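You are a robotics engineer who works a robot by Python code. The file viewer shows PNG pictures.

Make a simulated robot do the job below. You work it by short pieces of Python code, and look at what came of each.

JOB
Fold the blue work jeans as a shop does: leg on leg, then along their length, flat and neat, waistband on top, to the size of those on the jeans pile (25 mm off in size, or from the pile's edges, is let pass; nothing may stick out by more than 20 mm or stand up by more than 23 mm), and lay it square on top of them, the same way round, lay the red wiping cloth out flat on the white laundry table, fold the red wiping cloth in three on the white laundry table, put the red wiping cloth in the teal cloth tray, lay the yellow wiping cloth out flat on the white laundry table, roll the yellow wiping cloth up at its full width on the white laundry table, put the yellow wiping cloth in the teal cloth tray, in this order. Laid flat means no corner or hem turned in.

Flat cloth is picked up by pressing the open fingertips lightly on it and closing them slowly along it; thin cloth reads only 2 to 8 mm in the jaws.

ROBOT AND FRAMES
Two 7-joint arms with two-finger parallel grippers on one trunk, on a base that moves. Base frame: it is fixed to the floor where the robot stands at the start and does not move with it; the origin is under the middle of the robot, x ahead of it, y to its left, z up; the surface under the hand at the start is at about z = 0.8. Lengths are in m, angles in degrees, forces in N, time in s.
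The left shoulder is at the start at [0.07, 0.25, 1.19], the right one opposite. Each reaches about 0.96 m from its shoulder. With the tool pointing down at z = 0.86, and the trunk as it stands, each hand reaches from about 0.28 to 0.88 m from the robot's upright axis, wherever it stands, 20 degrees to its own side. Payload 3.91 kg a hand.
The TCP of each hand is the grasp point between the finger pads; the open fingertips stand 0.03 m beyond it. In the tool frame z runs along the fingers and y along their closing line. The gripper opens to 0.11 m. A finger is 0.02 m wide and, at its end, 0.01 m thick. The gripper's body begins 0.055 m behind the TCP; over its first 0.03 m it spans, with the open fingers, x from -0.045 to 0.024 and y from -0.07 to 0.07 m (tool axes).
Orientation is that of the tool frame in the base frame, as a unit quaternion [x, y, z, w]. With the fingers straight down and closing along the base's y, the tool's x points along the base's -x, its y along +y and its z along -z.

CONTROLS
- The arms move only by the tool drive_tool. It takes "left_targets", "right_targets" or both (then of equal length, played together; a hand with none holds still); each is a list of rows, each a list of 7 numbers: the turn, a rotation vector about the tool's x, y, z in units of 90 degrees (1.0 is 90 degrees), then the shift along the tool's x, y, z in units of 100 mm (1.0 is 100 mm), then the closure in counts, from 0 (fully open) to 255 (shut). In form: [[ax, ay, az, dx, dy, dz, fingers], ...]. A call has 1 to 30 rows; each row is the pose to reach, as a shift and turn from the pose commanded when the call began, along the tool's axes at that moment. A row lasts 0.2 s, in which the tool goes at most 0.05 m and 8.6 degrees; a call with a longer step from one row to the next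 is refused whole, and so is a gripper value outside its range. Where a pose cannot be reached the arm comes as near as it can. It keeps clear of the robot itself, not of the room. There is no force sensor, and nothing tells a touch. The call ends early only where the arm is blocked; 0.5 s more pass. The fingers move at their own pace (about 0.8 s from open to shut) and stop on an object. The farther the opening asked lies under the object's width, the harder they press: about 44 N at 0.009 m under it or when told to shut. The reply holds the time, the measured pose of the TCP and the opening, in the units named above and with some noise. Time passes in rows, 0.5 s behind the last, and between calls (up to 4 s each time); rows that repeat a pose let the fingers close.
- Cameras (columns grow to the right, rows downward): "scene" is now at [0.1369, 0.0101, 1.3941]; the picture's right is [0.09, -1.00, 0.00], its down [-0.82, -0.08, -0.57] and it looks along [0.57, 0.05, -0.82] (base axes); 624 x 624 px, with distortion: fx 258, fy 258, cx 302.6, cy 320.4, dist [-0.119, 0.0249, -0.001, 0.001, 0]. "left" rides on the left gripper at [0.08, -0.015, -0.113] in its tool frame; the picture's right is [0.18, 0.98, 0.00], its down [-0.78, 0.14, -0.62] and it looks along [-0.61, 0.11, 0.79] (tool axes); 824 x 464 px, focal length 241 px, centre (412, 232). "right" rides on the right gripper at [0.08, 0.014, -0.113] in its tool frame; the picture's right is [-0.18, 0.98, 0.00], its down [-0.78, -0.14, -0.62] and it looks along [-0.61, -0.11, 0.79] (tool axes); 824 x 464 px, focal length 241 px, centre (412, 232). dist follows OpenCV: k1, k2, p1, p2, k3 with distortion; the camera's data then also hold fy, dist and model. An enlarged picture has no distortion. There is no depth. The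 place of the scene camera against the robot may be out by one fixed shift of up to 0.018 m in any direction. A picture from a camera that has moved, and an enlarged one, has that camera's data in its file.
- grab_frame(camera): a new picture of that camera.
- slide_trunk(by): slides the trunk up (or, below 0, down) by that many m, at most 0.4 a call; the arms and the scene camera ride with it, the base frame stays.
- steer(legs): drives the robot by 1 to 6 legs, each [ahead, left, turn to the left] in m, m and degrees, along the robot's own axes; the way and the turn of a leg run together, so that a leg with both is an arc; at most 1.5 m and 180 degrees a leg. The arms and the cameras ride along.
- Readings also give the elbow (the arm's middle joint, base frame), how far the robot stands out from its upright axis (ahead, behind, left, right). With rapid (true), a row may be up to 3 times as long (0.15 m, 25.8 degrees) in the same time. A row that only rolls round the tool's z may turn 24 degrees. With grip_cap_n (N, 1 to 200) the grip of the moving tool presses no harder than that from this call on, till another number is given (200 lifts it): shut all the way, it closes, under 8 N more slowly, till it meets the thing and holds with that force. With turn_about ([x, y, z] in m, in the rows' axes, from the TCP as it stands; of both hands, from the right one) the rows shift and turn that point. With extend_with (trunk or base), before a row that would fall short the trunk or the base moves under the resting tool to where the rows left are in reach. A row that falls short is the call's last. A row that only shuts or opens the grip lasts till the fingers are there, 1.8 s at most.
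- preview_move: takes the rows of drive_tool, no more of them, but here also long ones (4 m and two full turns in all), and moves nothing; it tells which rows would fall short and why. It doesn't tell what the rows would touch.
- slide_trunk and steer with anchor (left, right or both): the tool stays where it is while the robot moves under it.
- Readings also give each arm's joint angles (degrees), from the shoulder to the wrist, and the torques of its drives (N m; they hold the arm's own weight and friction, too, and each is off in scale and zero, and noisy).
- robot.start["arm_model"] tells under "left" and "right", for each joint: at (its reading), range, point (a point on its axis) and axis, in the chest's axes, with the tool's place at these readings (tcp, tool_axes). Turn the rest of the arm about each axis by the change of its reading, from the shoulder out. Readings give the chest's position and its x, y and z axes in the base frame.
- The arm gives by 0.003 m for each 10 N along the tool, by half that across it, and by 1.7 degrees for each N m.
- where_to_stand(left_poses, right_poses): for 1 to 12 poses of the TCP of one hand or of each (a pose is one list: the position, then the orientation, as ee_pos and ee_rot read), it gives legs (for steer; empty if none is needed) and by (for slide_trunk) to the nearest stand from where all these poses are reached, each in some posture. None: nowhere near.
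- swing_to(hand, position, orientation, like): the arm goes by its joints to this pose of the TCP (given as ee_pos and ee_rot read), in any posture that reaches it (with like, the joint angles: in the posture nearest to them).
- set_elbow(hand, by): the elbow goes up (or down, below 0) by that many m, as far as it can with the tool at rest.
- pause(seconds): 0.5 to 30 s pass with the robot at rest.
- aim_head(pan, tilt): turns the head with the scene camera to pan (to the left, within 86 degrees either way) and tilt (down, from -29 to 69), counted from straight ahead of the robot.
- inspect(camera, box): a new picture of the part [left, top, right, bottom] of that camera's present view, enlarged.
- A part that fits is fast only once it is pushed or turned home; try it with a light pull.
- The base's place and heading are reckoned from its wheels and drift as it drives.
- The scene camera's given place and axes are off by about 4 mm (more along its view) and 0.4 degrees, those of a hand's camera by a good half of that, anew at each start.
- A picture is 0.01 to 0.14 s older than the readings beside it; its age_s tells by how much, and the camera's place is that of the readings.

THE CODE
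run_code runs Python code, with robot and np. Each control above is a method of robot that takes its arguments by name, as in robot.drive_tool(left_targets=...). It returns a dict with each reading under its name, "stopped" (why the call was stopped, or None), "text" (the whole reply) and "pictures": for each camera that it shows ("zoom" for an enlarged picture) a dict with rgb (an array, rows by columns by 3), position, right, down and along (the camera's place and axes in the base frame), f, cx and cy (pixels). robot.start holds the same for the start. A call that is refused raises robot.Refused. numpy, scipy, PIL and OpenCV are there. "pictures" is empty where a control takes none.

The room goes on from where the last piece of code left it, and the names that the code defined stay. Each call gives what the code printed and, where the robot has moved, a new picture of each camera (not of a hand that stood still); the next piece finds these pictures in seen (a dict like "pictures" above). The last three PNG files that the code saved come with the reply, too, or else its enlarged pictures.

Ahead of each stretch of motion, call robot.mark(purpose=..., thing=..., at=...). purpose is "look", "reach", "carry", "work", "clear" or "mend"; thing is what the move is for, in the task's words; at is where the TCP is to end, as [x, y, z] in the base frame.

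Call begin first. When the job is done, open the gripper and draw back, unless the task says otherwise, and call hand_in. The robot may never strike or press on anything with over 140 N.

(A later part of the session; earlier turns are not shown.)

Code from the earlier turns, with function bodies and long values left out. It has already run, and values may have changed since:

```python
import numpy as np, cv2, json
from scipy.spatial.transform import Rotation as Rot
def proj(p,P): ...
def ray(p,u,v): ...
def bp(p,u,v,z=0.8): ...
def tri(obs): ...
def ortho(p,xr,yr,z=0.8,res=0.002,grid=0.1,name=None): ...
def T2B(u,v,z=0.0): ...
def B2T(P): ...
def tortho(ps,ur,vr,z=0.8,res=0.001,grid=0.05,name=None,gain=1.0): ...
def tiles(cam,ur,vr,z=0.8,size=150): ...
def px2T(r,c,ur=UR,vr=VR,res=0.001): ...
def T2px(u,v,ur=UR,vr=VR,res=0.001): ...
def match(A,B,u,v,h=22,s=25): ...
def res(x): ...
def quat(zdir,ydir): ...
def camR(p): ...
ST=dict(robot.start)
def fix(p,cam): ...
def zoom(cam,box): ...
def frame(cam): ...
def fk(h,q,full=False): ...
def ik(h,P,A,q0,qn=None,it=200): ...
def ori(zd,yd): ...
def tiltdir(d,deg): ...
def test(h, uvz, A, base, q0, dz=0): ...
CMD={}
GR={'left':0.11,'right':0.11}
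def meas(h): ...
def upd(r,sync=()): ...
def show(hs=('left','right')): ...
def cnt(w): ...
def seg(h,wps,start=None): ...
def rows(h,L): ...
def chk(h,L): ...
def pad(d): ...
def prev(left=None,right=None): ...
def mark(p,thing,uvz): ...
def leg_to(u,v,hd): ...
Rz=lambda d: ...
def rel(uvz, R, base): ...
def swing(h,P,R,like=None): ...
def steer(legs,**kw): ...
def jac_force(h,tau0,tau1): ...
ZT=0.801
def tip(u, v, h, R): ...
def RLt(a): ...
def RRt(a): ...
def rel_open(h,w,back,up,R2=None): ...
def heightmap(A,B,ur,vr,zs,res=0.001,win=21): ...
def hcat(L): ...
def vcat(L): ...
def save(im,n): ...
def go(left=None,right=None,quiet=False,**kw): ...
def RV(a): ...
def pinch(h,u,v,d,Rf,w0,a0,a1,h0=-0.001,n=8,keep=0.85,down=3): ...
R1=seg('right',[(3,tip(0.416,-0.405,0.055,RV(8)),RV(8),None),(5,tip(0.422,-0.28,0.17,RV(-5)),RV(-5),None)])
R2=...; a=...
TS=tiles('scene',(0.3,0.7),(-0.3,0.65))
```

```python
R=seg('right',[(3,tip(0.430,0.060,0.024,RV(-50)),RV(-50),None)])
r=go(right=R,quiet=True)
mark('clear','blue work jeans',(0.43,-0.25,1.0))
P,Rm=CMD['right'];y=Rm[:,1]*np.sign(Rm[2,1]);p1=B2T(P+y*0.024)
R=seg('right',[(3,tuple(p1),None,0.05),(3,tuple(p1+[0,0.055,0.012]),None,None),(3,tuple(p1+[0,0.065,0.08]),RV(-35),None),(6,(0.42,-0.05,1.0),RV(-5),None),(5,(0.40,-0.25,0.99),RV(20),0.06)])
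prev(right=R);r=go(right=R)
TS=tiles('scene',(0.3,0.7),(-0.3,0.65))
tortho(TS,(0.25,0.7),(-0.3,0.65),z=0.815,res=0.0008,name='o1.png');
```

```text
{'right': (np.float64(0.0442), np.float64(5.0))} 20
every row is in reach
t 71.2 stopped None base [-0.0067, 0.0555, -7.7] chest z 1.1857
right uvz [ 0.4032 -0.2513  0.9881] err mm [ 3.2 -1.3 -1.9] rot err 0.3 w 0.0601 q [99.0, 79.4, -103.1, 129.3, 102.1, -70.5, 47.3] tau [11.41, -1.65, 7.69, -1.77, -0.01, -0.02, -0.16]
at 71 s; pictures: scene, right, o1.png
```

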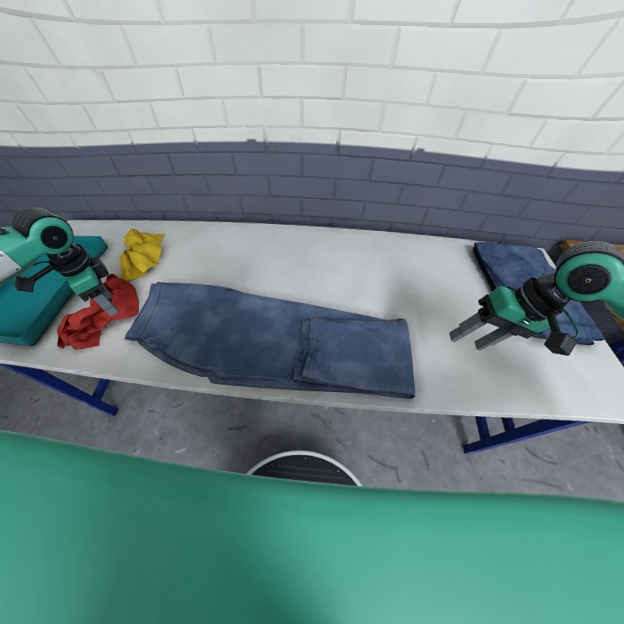

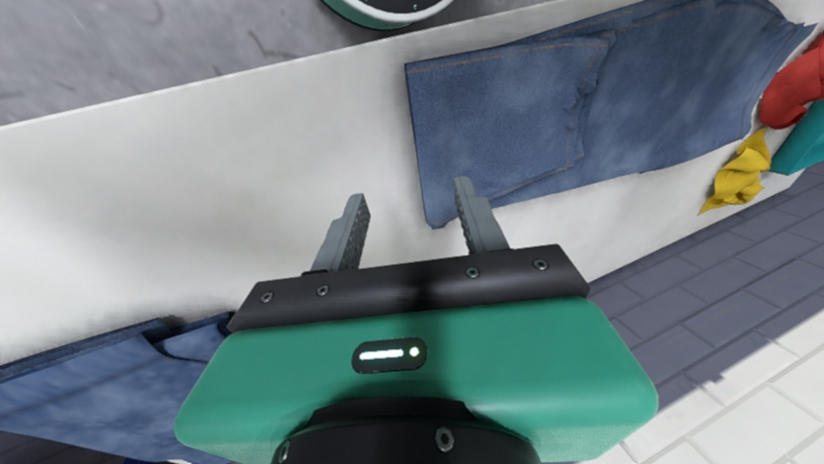

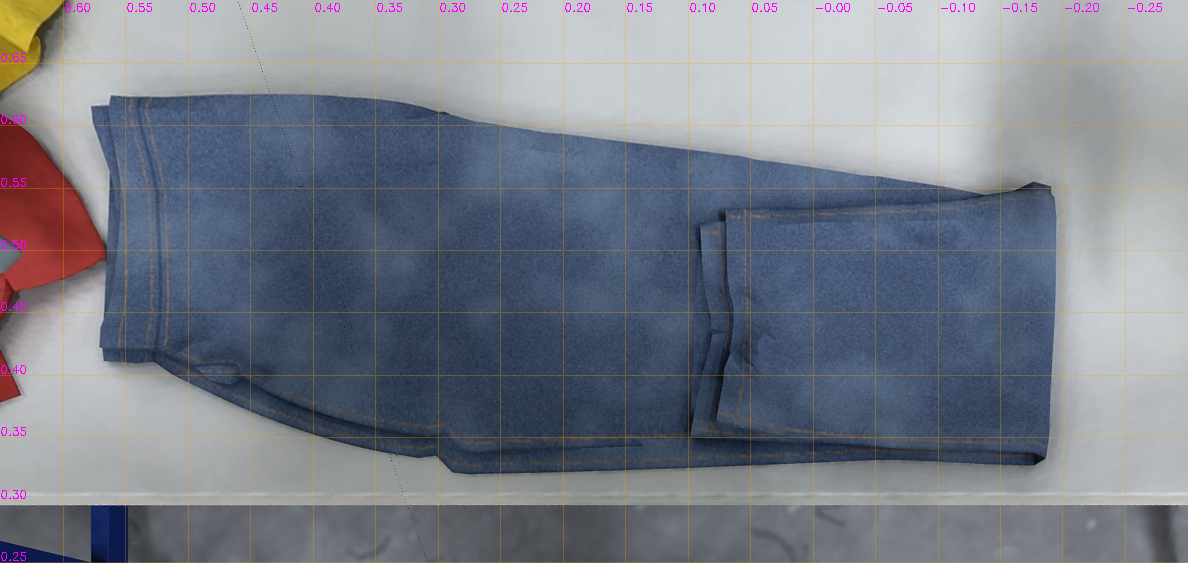

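```python
TR=tiles('right',(0.3,0.6),(-0.22,0.15),size=220)
import matplotlib; 
```

```text
Traceback (most recent call last):
  File "code35", line 3, in <module>
    import matplotlib;
    ^^^^^^^^^^^^^^^^^
ModuleNotFoundError: No module named 'matplotlib'
at 71 s; pictures: 258_zoom.png, 259_zoom.png, 260_zoom.png
```

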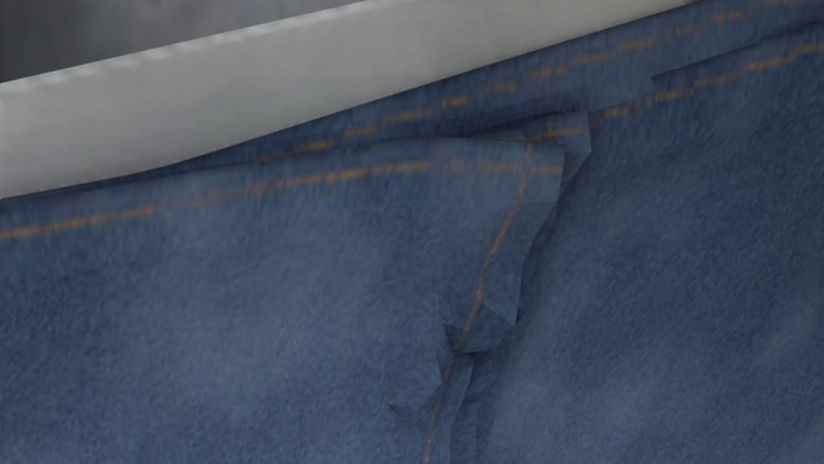

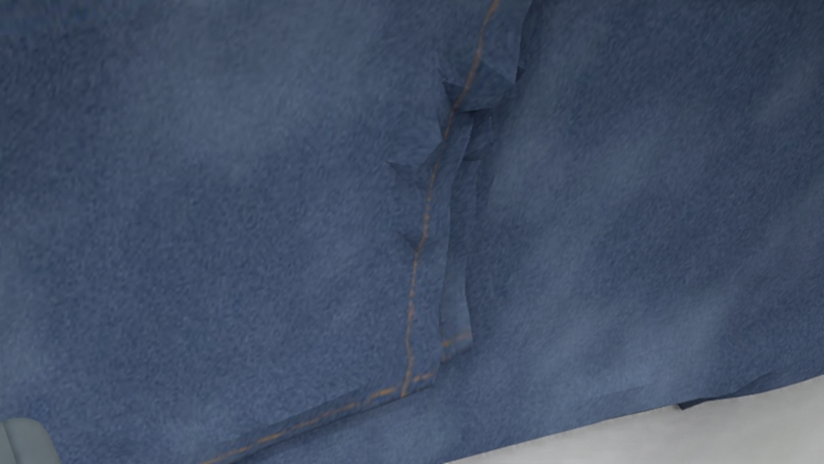

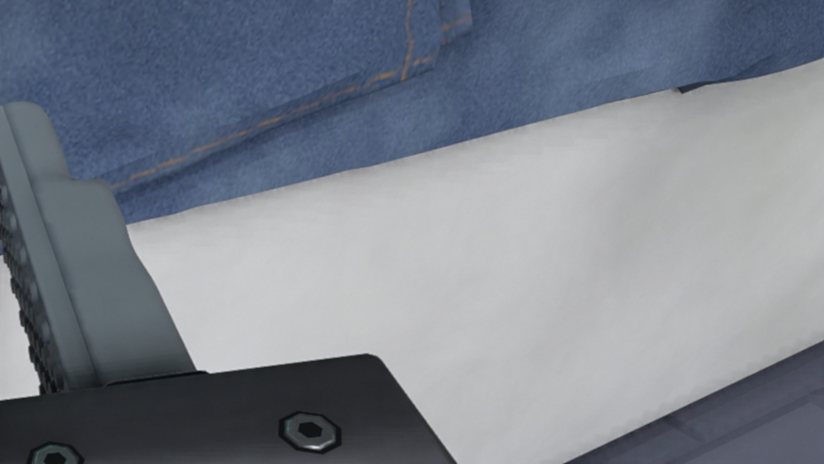

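```python
def hgrid(A,B,ur,vr,zs,step=0.02,win=31,res=0.001,thr=0.45):
    H,C=heightmap(A,B,ur,vr,zs,res,win);k=int(step/res)
    print('u\\v  '+' '.join('%5.2f'%(vr[1]-c*res) for c in range(k//2,H.shape[1],k)))
    for r in range(k//2,H.shape[0],k):
        print('%.2f '%(ur[1]-r*res)+' '.join(('%5.0f'%((H[r,c]-ZT)*1000) if C[r,c]>thr else '    .') for c in range(k//2,H.shape[1],k)))
hgrid(TS,TR,(0.32,0.56),(-0.2,0.16),np.arange(0.798,0.85,0.001))
TL=tiles('left',(0.35,0.66),(0.45,0.68),size=300)
save(hcat([tortho(TR,(0.3,0.62),(-0.25,0.15),z=0.82,res=0.0006),tortho(TL,(0.34,0.66),(0.45,0.68),z=0.806,res=0.0006)]),'o1.png')
```

```text
u\v   0.15  0.13  0.11  0.09  0.07  0.05  0.03  0.01 -0.01 -0.03 -0.05 -0.07 -0.09 -0.11 -0.13 -0.15 -0.17 -0.19
0.55    11    11    48    48    47    14    14    14    16    25    23    20     .     .     .    16    43    18
0.53    10    10     .    26    48    48    44    40    36    33    30    26     .     .     .     .    24    16
0.51    10    10     .    22     .     .    32    36    47    38    37    45    48     .     .     .    45    14
0.49    10    10    47    19     .    20    21    21     .     .    34    20    21    29     .     .     .    15
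0.47     8     9    10     5     .    19    20    20     .     .     .     .     .     .     .     .     9    16
0.45     8     8    10    16     .    20    19    20    20     .     .     .     .    20    20    20     9    16
0.43     9     9    10     .     .    22    19     .    19     .     .     .     .    20    22    29    12    17
0.41     .    10    11     .     .     2    22    19    19    19    14    20    21     .    22    31    11    16
0.39     8    10    14    31    30    47    22    21    21    21    20     .     .     .     .     .    11    16
0.37     .     .    21    35     .    21    23    21    23    21    20     .     .     .     .    29    14    15
0.35     .     .    -3    -3    -2    23    20    17    17    17    -3    -3    -3    -3    12    11    14    15
0.33    42     .     .     .    -3    -3    -3    -3    -3    -3    -3    -3    -3    -3    -3    -3    -3     9
at 71 s; pictures: o1.png
```

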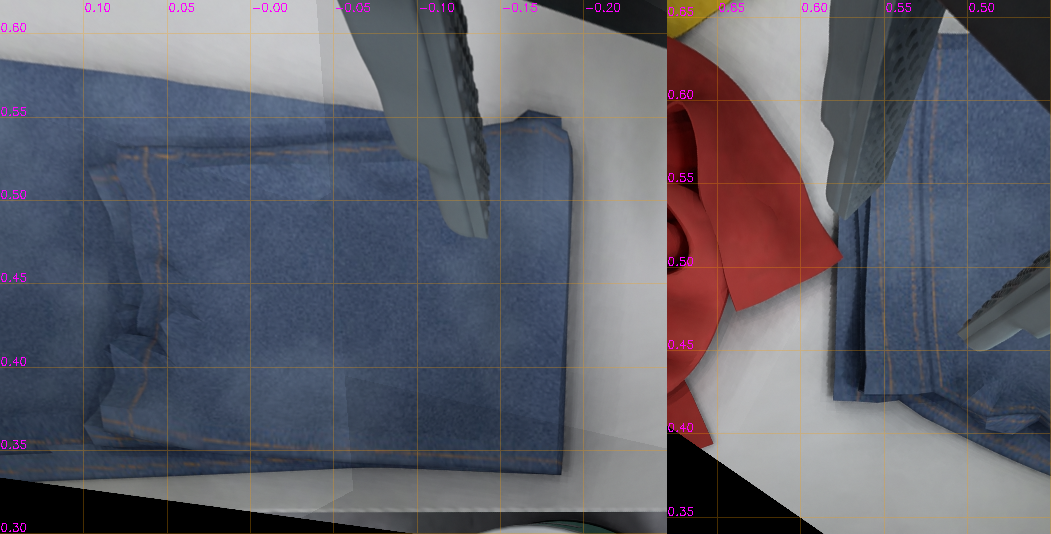

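```python
mark('reach','blue work jeans',(0.458,0.557,0.85))
L=seg('left',[(6,tip(0.458,0.557,0.03,RV(-4)),RV(-4),0.062)])
print(chk('left',L));r=go(left=L)
TL=tiles('left',(0.38,0.6),(0.48,0.66),size=300)
save(tortho(TL,(0.38,0.6),(0.48,0.66),z=0.806,res=0.0004),'o1.png')
```

```text
(np.float64(0.0149), np.float64(7.5))
t 73.0 stopped None base [-0.0067, 0.0555, -7.7] chest z 1.1857
left uvz [0.4576 0.5579 0.8572] err mm [-0.4 -1.2 -3.7] rot err 0.4 w 0.0622 q [34.8, 79.6, -48.7, 104.7, 82.0, -77.7, 22.2] tau [12.38, 18.75, 9.8, 1.86, -0.05, 0.06, 0.1]
at 73 s; pictures: scene, left, o1.png
```

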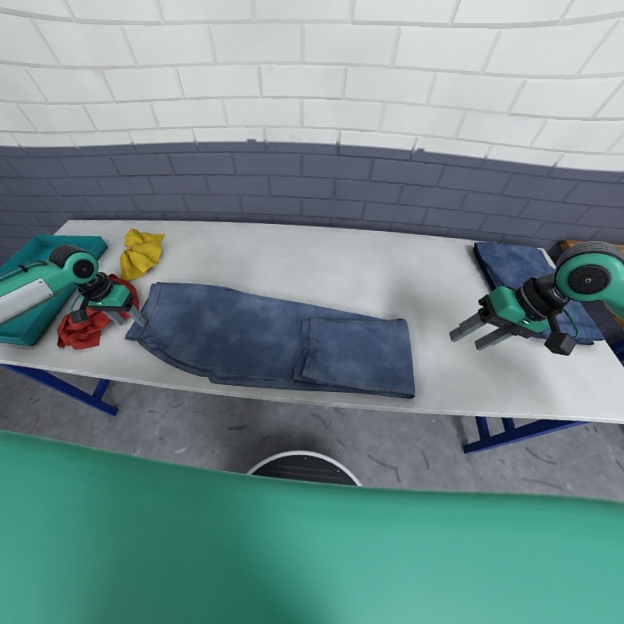

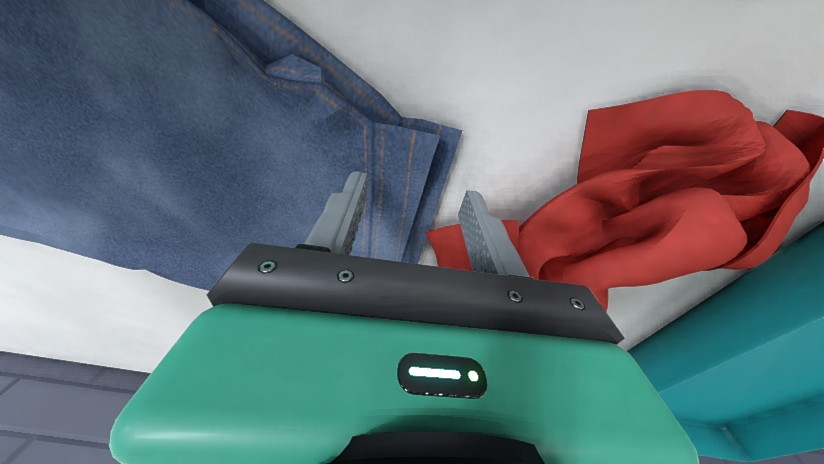

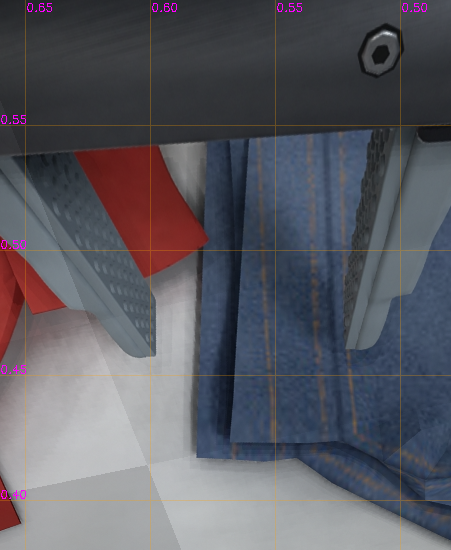

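```python
mark('work','blue work jeans',(0.468,0.535,0.835))
r=go(left=pinch('left',0.468,0.556,(0,-1),lambda a:RV(-a),0.062,4,18,h0=0.002,n=9))
a=zoom('left',[290,110,550,256])
mark('work','blue work jeans',(0.465,0.37,1.07))
L=seg('left',[(3,tip(0.468,0.515,0.06,RV(-12)),RV(-12),None),(6,tip(0.466,0.37,0.24,RV(8)),RV(8),None)])
print(chk('left',L))
if ST['left_gripper_width']>0.0035: r=go(left=L)
c=zoom('scene',[90,200,300,410])
```

```text
t 75.9 stopped None base [-0.0067, 0.0555, -7.7] chest z 1.1872
left uvz [0.4696 0.5435 0.8337] err mm [1.6 2.  2.2] rot err 0.4 w 0.0083 q [32.9, 77.6, -49.4, 97.7, 95.3, -70.9, 12.3] tau [8.15, 16.33, 5.97, 1.52, -0.19, 0.15, 0.05]
(np.float64(0.0515), np.float64(3.3))
Traceback (most recent call last):
  File "code38", line 8, in <module>
    if ST['left_gripper_width']>0.0035: r=go(left=L)
                                          ~~^^^^^^^^
  File "code25", line 7, in go
    r=robot.drive_tool(**{h+'_targets':rows(h,L[i:i+30]) for h,L in d.items()},**kw);upd(r)
Refused: row 9 steps farther than a row can; nothing moved
at 76 s; pictures: scene, left, 276_zoom.png
```

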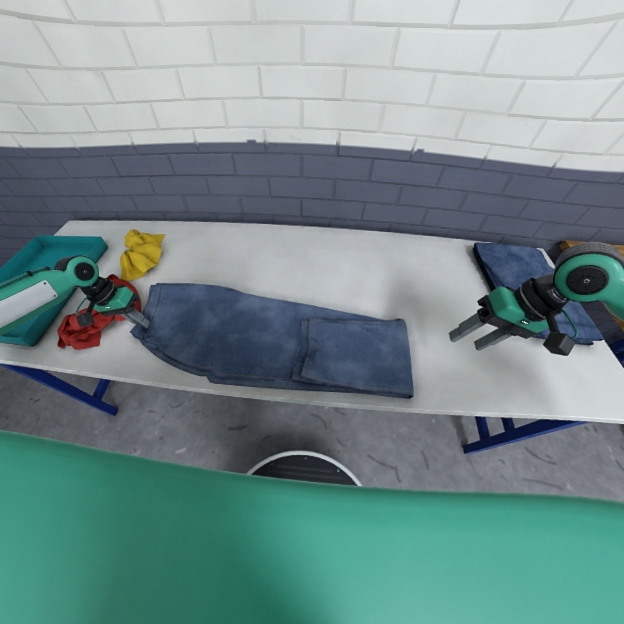

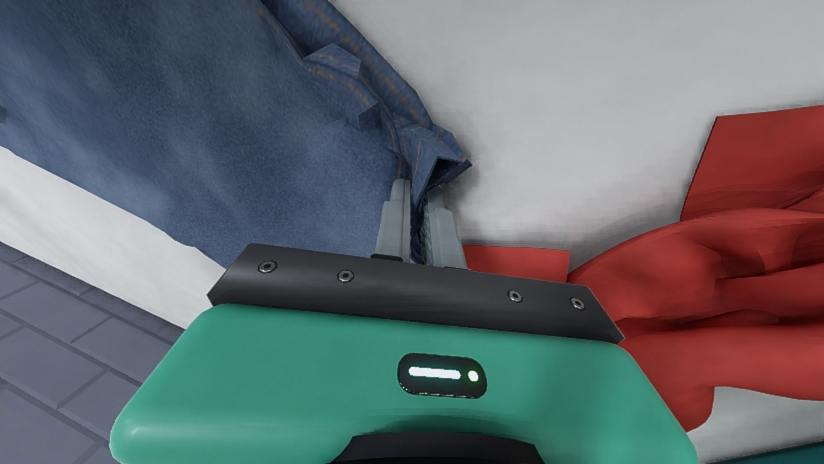

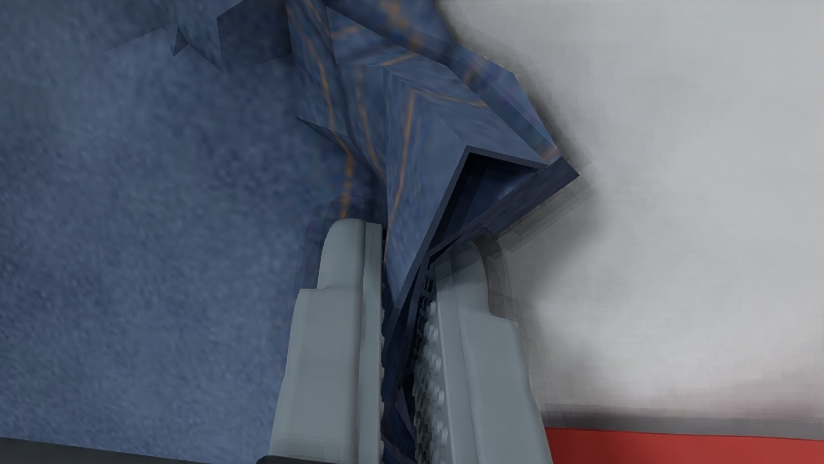

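```python
def lerp(a,b,s):
    return (a[0]+(b[0]-a[0])*s,Rot.from_rotvec(Rot.from_matrix(b[1]@a[1].T).as_rotvec()*s).as_matrix()@a[1],a[2]+(b[2]-a[2])*s)
def retime(d,mp=0.048,ma=8.3):
    d,n=pad(d);F={h:[(*CMD[h],GR[h])]+L for h,L in d.items()}
    c=np.ones(n)
    for h,L in F.items():
        for i in range(n):
            c[i]=max(c[i],np.linalg.norm(L[i+1][0]-L[i][0])/mp,np.degrees(Rot.from_matrix(L[i+1][1]@L[i][1].T).magnitude())/ma)
    if c.max()<=1: return d
    T=np.r_[0,np.cumsum(c)];m=int(np.ceil(T[-1]));ts=np.interp(np.linspace(0,T[-1],m+1)[1:],T,np.arange(n+1))
    return {h:[lerp(L[min(int(t),n-1)],L[min(int(t),n-1)+1],t-min(int(t),n-1)) for t in ts] for h,L in F.items()}
go0=go
def go(left=None,right=None,**kw):
    d={h:L for h,L in(('left',left),('right',right)) if L}
    d=retime(d,*( (0.145,25) if kw.get('rapid') else ()))
    return go0(**d,**kw)
r=go(left=L)
c=zoom('scene',[90,200,300,410])
```

```text
t 78.4 stopped None base [-0.0067, 0.0555, -7.7] chest z 1.1868
left uvz [0.4663 0.364  1.0719] err mm [ 0.3 -1.9  1.2] rot err 0.4 w 0.0071 q [77.6, 59.0, -62.8, 120.7, 88.6, -114.0, 59.2] tau [17.91, 4.86, 9.57, 0.42, -0.37, -0.13, 0.12]
at 79 s; pictures: scene, left, 280_zoom.png
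```

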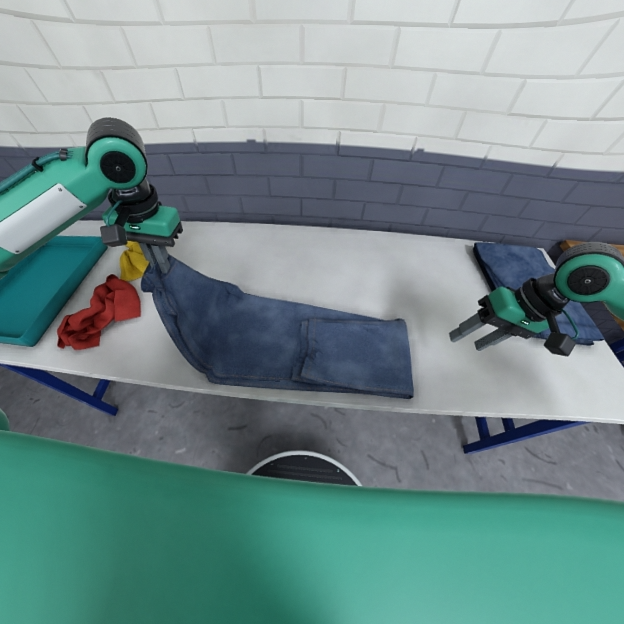

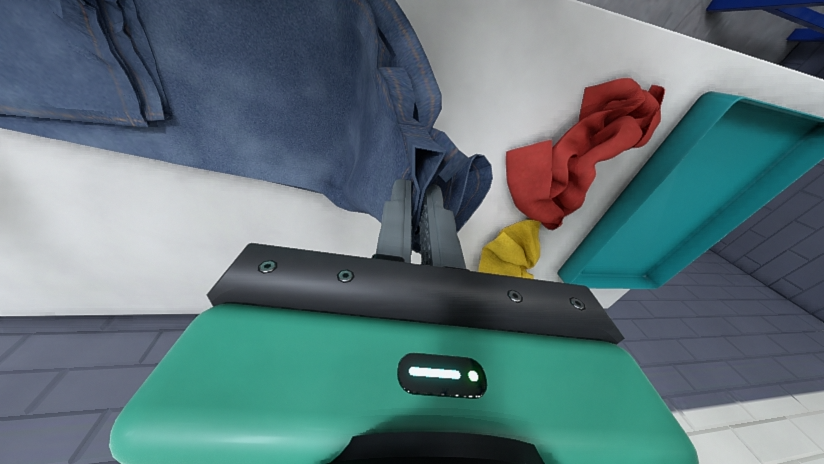

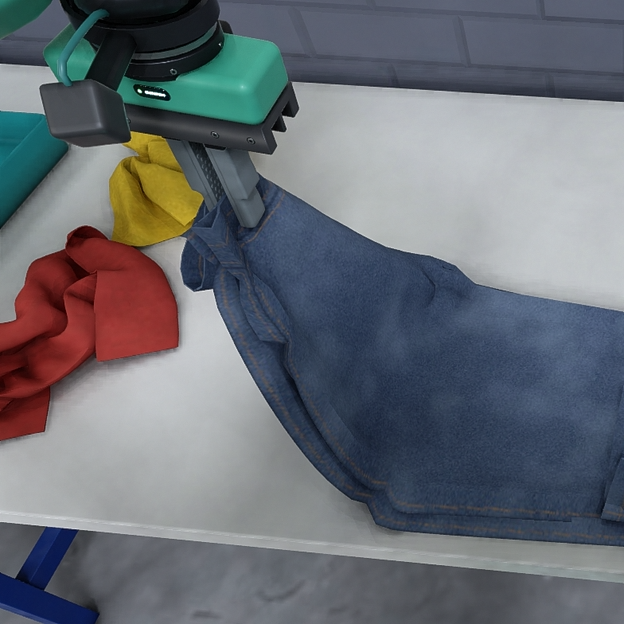

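```python
a=zoom('left',[330,100,570,260]);b=zoom('scene',[120,230,200,310]);c=zoom('right',[680,0,824,130])
```

```text
at 79 s; pictures: 282_zoom.png, 283_zoom.png, 284_zoom.png
```

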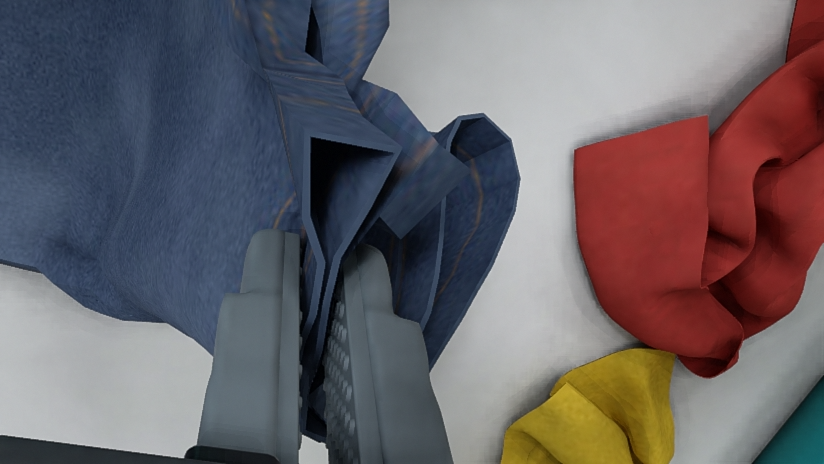

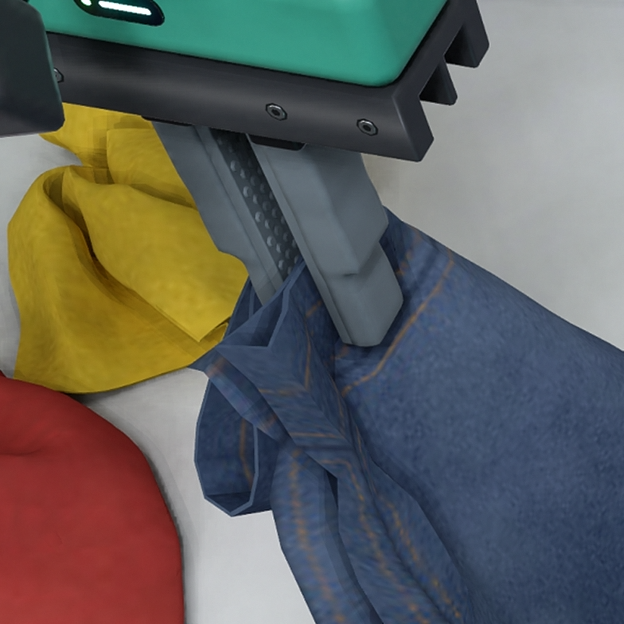

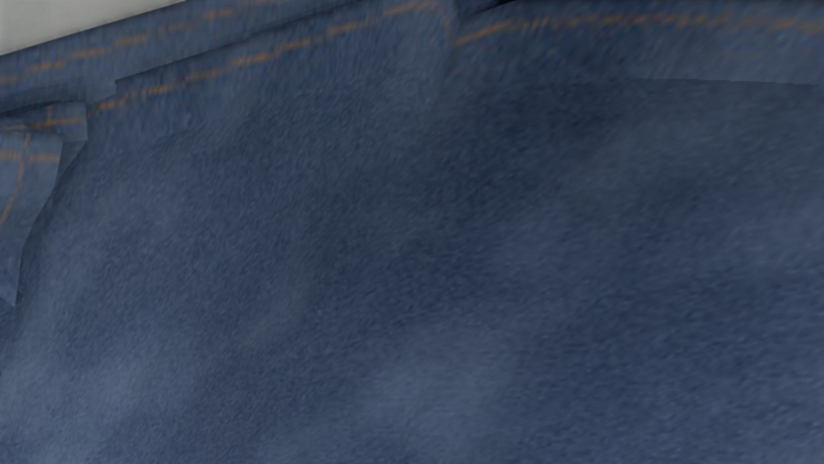

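```python
mark('work','blue work jeans',(0.465,0.02,1.07))
steer([[0,-0.345,0]])
c=zoom('scene',[80,170,300,390])
```

```text
t 81.7 stopped None base [-0.0556, -0.282, -6.9] chest z 1.1875
left uvz [0.4644 0.0321 1.0691] err mm [0. 0. 0.] rot err 0.0 w 0.0071 q [77.5, 59.0, -62.8, 120.7, 88.4, -114.2, 59.2] tau [18.99, 2.78, 8.98, 0.36, -0.2, -0.06, 0.09]
right uvz [ 0.4073 -0.5858  0.9889] err mm [0. 0. 0.] rot err 0.0 w 0.0601 q [98.9, 79.3, -103.2, 129.4, 102.0, -70.3, 47.3] tau [10.52, -0.84, 7.73, -1.93, 0.05, -0.06, -0.16]
at 82 s; pictures: scene, right, left, 286_zoom.png
```

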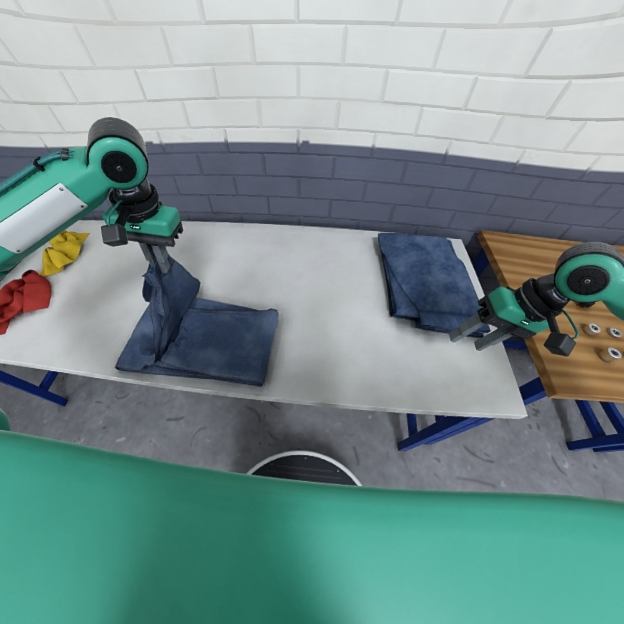

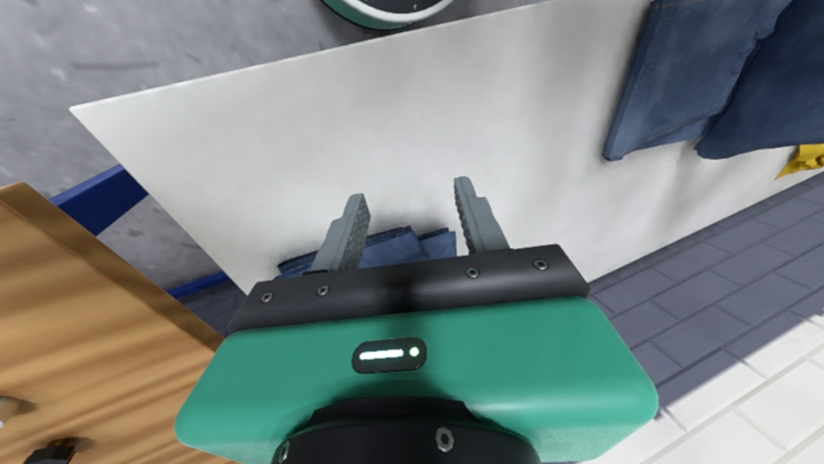

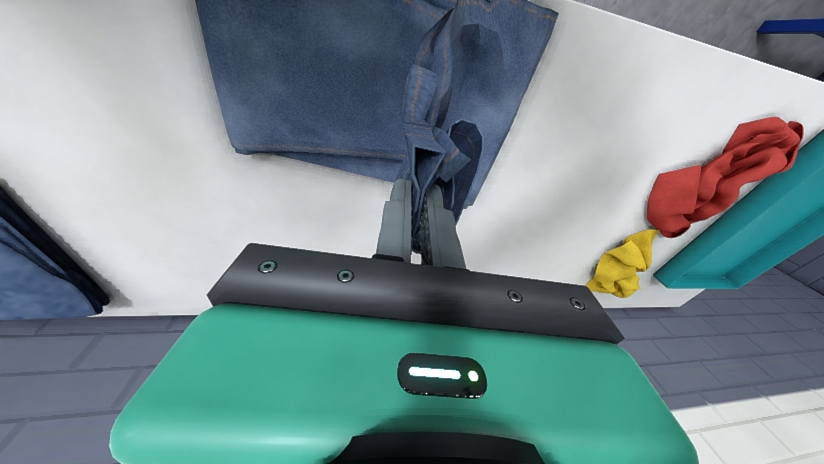

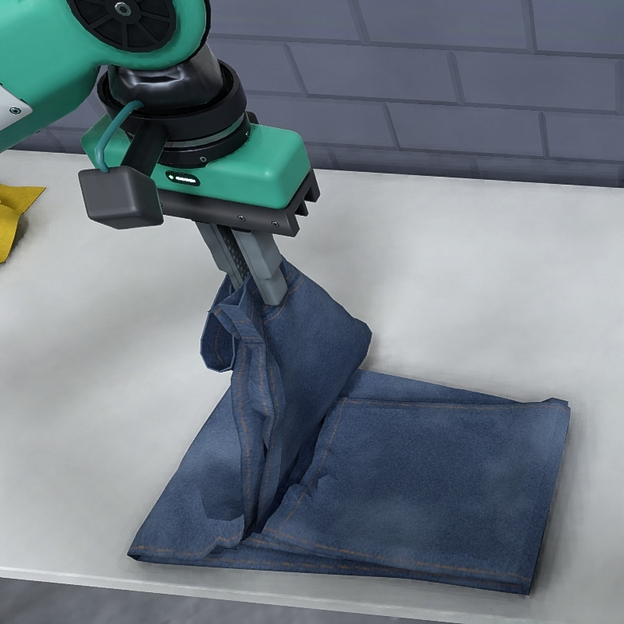

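```python
TS=tiles('scene',(0.3,0.98),(-0.85,0.3))
tortho(TS,(0.25,1.0),(-0.85,0.3),z=0.815,res=0.0008,name='o1.png')
L=seg('left',[(4,tip(0.463,-0.075,0.175,RV(25)),RV(25),None),(3,tip(0.462,-0.135,0.105,RV(42)),RV(42),None),(3,tip(0.461,-0.16,0.055,RV(52)),RV(52),None)])
prev(left=L);
```

```text
{'left': (np.float64(0.036), np.float64(5.7))} 10
every row is in reach
at 83 s; pictures: scene, o1.png
```

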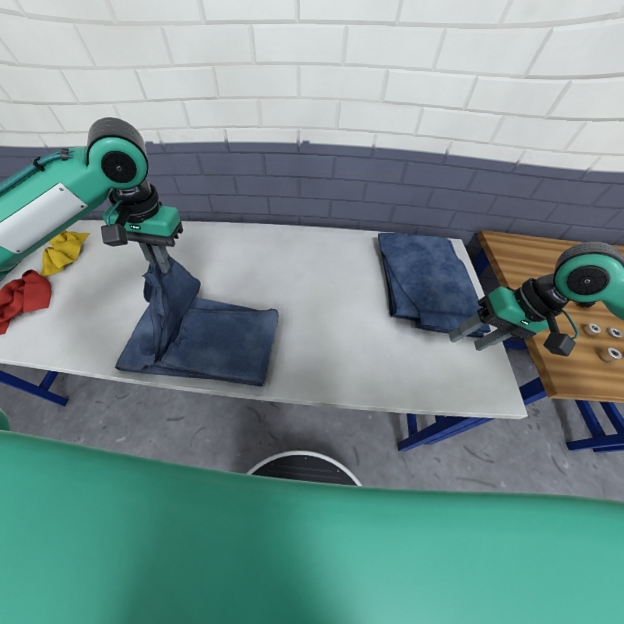

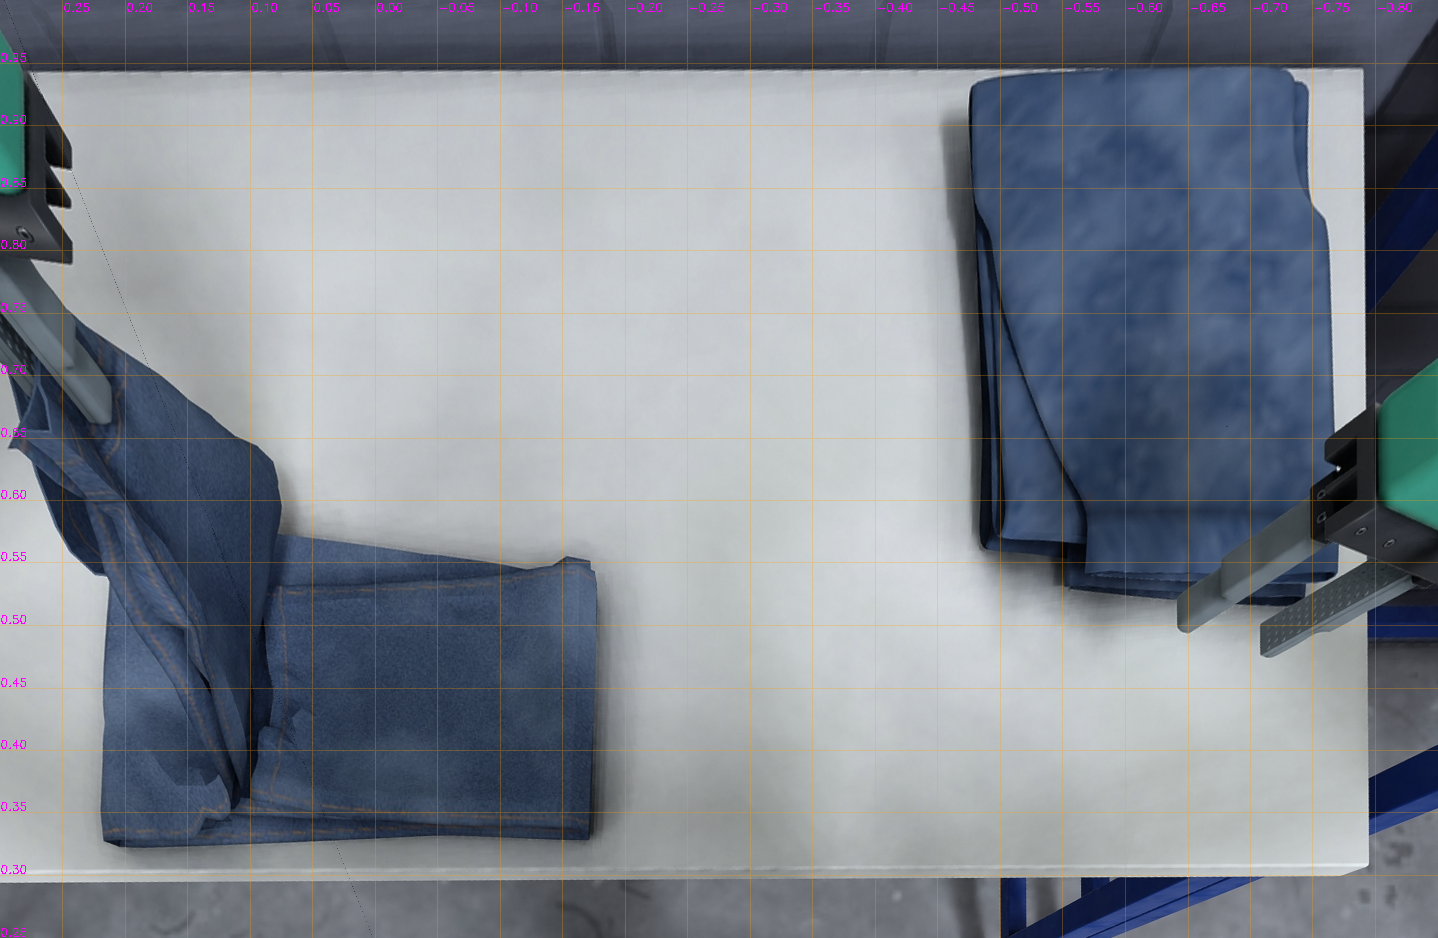

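```python
mark('work','blue work jeans',(0.461,-0.17,0.875))
L=seg('left',[(4,tip(0.463,-0.07,0.175,RV(25)),RV(25),None),(3,tip(0.463,-0.125,0.105,RV(42)),RV(42),None),(3,tip(0.463,-0.148,0.055,RV(52)),RV(52),None)])
r=go(left=L)
TS=tiles('scene',(0.3,0.7),(-0.3,0.3))
tortho(TS,(0.25,0.7),(-0.3,0.3),z=0.825,res=0.0006,name='o1.png');
```

```text
t 85.7 stopped None base [-0.0556, -0.2818, -6.9] chest z 1.1902
left uvz [ 0.4633 -0.1729  0.8731] err mm [ 0.3 -1.3 -1.4] rot err 0.2 w 0.0069 q [94.7, 3.5, -126.6, 98.0, 92.0, -105.4, 92.4] tau [24.81, 1.52, 7.9, 0.09, -0.3, -0.77, 0.05]
at 86 s; pictures: scene, left, o1.png
```

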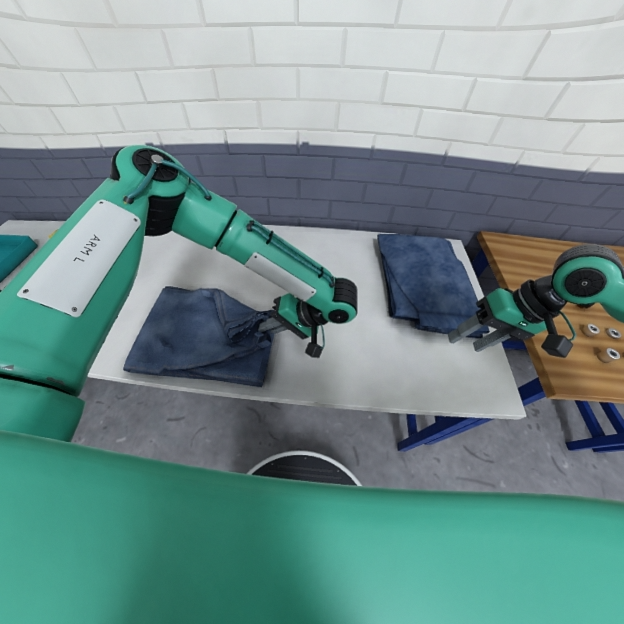

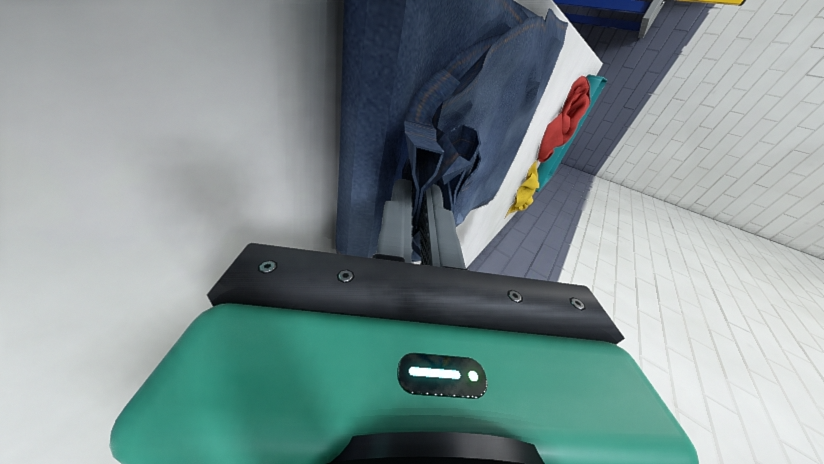

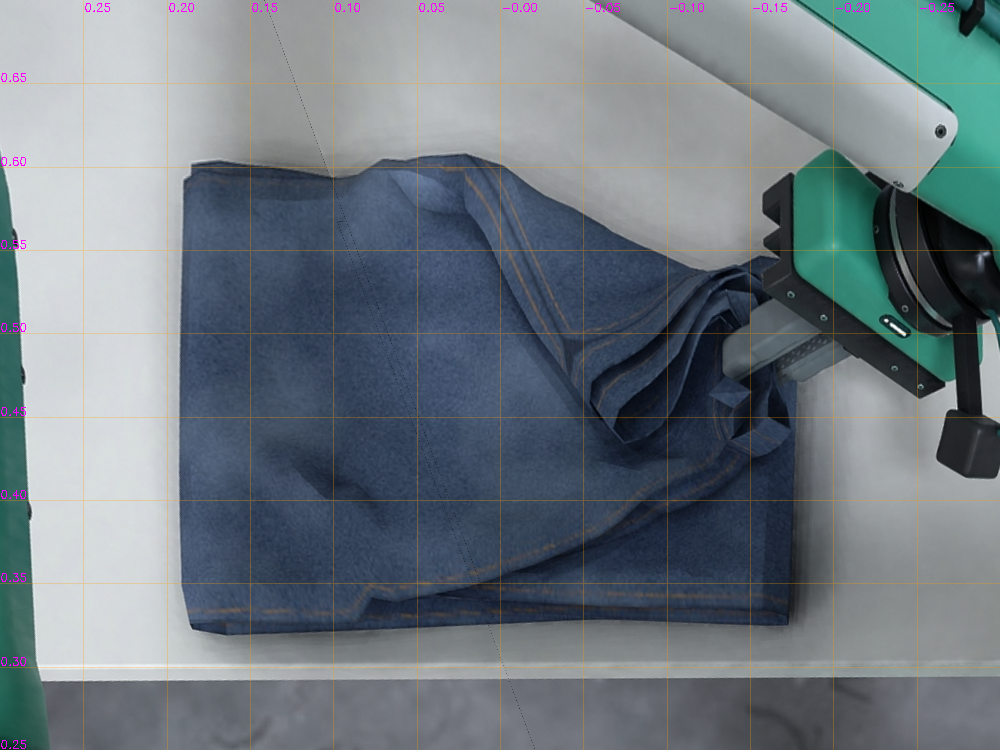

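```python
L=seg('left',[(2,tip(0.463,-0.148,0.040,RV(52)),RV(52),None)])
P,Rm,_=L[-1];y=Rm[:,1]*np.sign(Rm[2,1]);p1=B2T(P+y*0.02)
L+=seg('left',[(3,tuple(p1),None,0.045),(3,tuple(p1+[0,-0.05,0.012]),None,None),(3,tuple(p1+[0,-0.05,0.07]),RV(35),None),(5,(0.45,-0.12,0.975),RV(5),0.05)],start=L[-1])
mark('clear','blue work jeans',(0.45,-0.12,0.975))
prev(left=L);r=go(left=L)
TS=tiles('scene',(0.3,0.7),(-0.3,0.3));TL=tiles('left',(0.35,0.65),(-0.22,0.1),size=300)
save(hcat([tortho(TS,(0.28,0.68),(-0.25,0.25),z=0.835,res=0.0006),tortho(TL,(0.28,0.68),(-0.25,0.15),z=0.835,res=0.0006)]),'o1.png')
```

```text
{'left': (np.float64(0.0282), np.float64(6.0))} 16
every row is in reach
t 89.5 stopped None base [-0.0557, -0.2818, -6.9] chest z 1.1843
left uvz [ 0.4504 -0.1211  0.9748] err mm [ 0.4 -1.1 -0.2] rot err 0.4 w 0.0493 q [106.5, 39.4, -112.3, 122.6, 93.2, -78.7, 79.6] tau [19.89, -1.36, 7.96, -0.73, -0.1, -0.12, 0.04]
at 89 s; pictures: scene, left, o1.png
```

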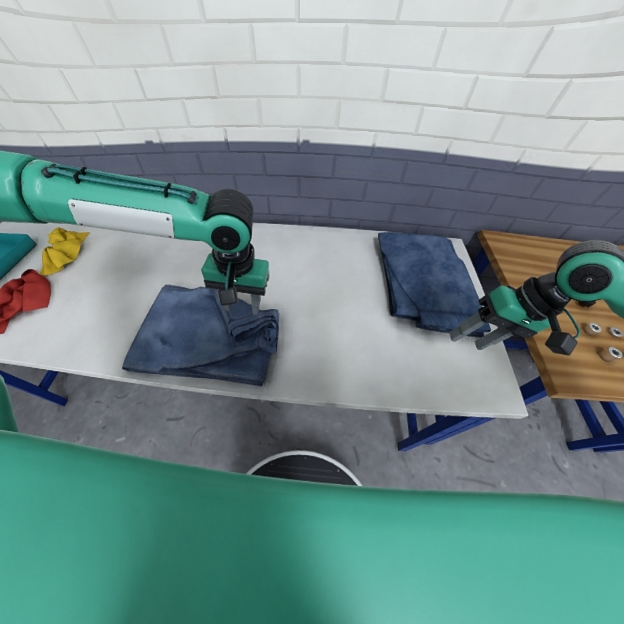

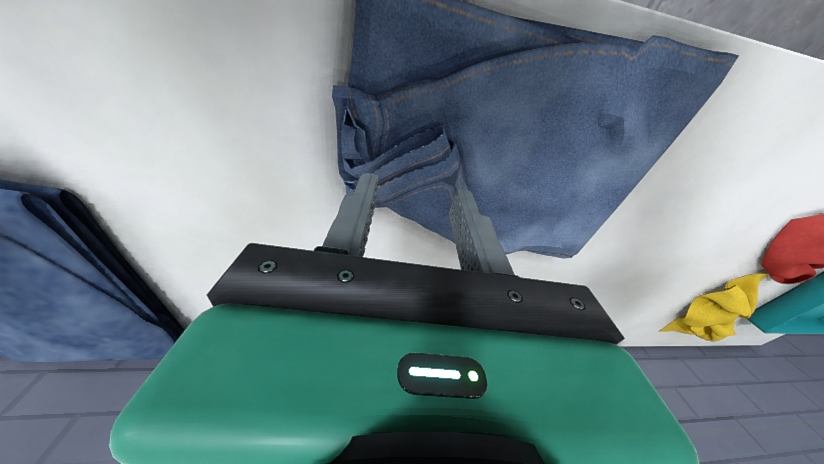

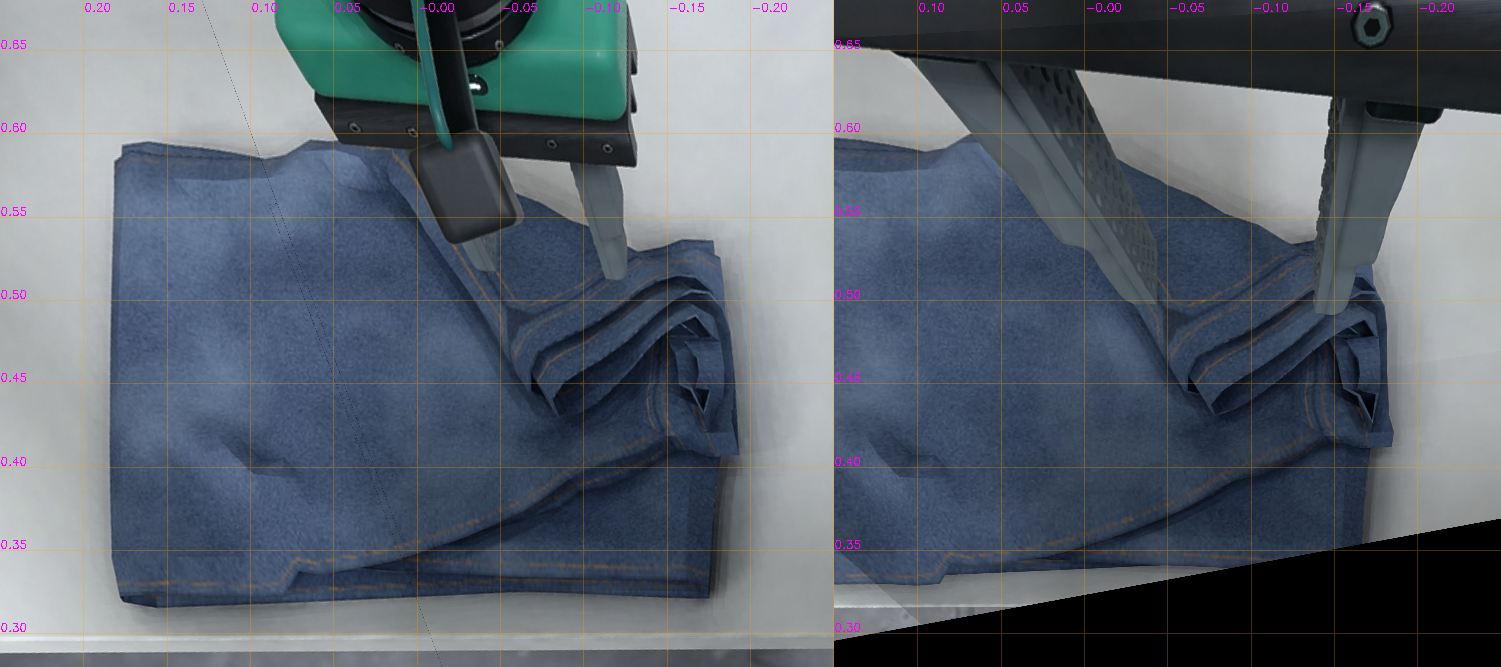

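```python
hgrid(TS,TL,(0.36,0.56),(-0.2,0.12),np.arange(0.805,0.89,0.001),win=25)
a=zoom('left',[310,70,490,230]);b=zoom('scene',[205,290,295,380])
```

```text
u\v   0.11  0.09  0.07  0.05  0.03  0.01 -0.01 -0.03 -0.05 -0.07 -0.09 -0.11 -0.13 -0.15 -0.17 -0.19
0.55    81    79    75    72    74     .    79    88     .    43    30     4     4     .     .     .
0.53    38    88    87    86    88     .     .     .     .    55    37    66    17     .     .     4
0.51    45    57    38    55     .    88     .     .     .    26    70    87    34     .    31    15
0.49     .    73    74    79    30     6    23     .     .    29    33    34    36    39    21    14
0.47    22     .     .     .     .     .    36    54    79    31    36    36    35    16    15     8
0.45    31    61     .     .     .     .     .    46    82    88    36    19    12     .     .     4
0.43    38     .    81     .     .     .     .    74    84     .    16     .     .    46    35     5
0.41    51    53    42     4     .     .    24    16    26    28    33    36    29    16     .     4
0.39    51    54    46     .     .     .     .     .    24    27    33     9    13    11     4     4
0.37    45    56    58     .     .     .    23    24    25    24    35     .     .    10     4     4
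at 89 s; pictures: 319_zoom.png, 320_zoom.png
```

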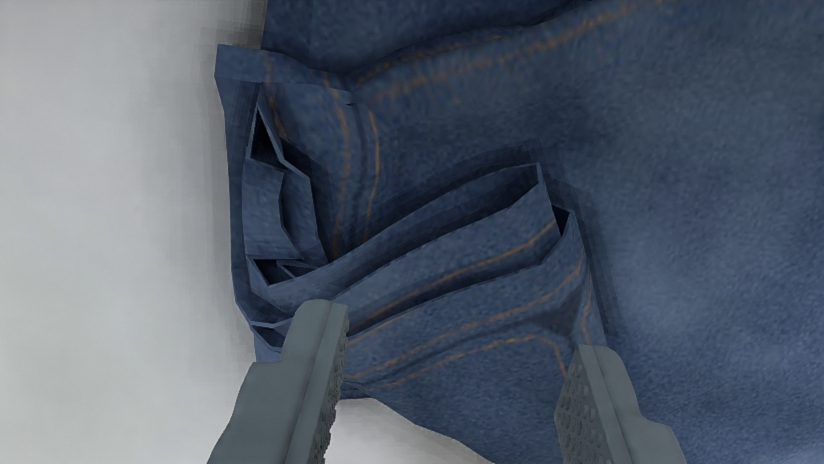

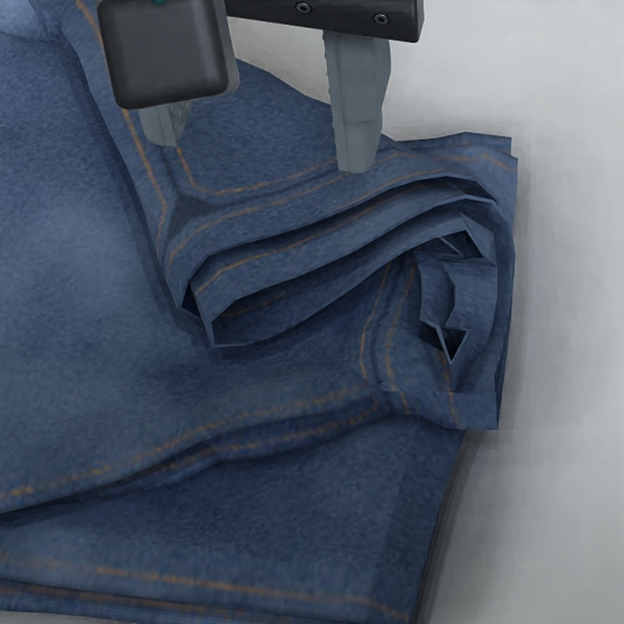

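```python
def scoop(h,u,v,d,Rf,w0,w1,hl,hp,n=8,amax=50,drag=0.0):
    """lower fingertip starts at (u,v) at height hl; the upper one pins at height hp, w0 away along d; returns rows"""
    out=[];a0=np.degrees(np.arcsin((hp-hl)/w0));D0=w0*np.cos(np.radians(a0))
    for s in np.linspace(0,1,n+1):
        w=w0+(w1-w0)*s;a=min(amax,np.degrees(np.arcsin(min(1,(hp-hl)/max(w,1e-4)))));c,sn=np.cos(np.radians(a)),np.sin(np.radians(a))
        m=D0-drag*s-w*c/2;hm=hl+w*sn/2
        out.append((T2B(*tip(u+d[0]*m,v+d[1]*m,hm,Rf(a))),Rf(a),w))
    return out
Sx=scoop('left',0.42,-0.076,(1,0),RLt,0.06,0.012,0.022,0.029,n=7,amax=30)
p0=B2T(Sx[0][0])
mark('mend','blue work jeans',tuple(p0))
L=seg('left',[(10,tuple(p0+[-0.004,0,0.035]),Sx[0][1],0.06),(3,tuple(p0),None,None)])
prev(left=L+Sx);r=go(left=L)
a=zoom('left',[290,110,550,256]);b=zoom('scene',[205,290,295,380])
```

```text
{'left': (np.float64(0.0125), np.float64(9.0))} 21
every row is in reach
t 92.8 stopped None base [-0.0556, -0.2818, -6.9] chest z 1.1874
left uvz [ 0.4467 -0.0778  0.8567] err mm [ 0.4 -1.8  0.4] rot err 0.2 w 0.0595 q [97.5, 46.0, -123.7, 124.2, 70.2, -62.8, -7.8] tau [18.54, 0.0, 7.02, 1.22, -0.42, 0.24, 0.03]
at 93 s; pictures: scene, left, 323_zoom.png, 324_zoom.png
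```

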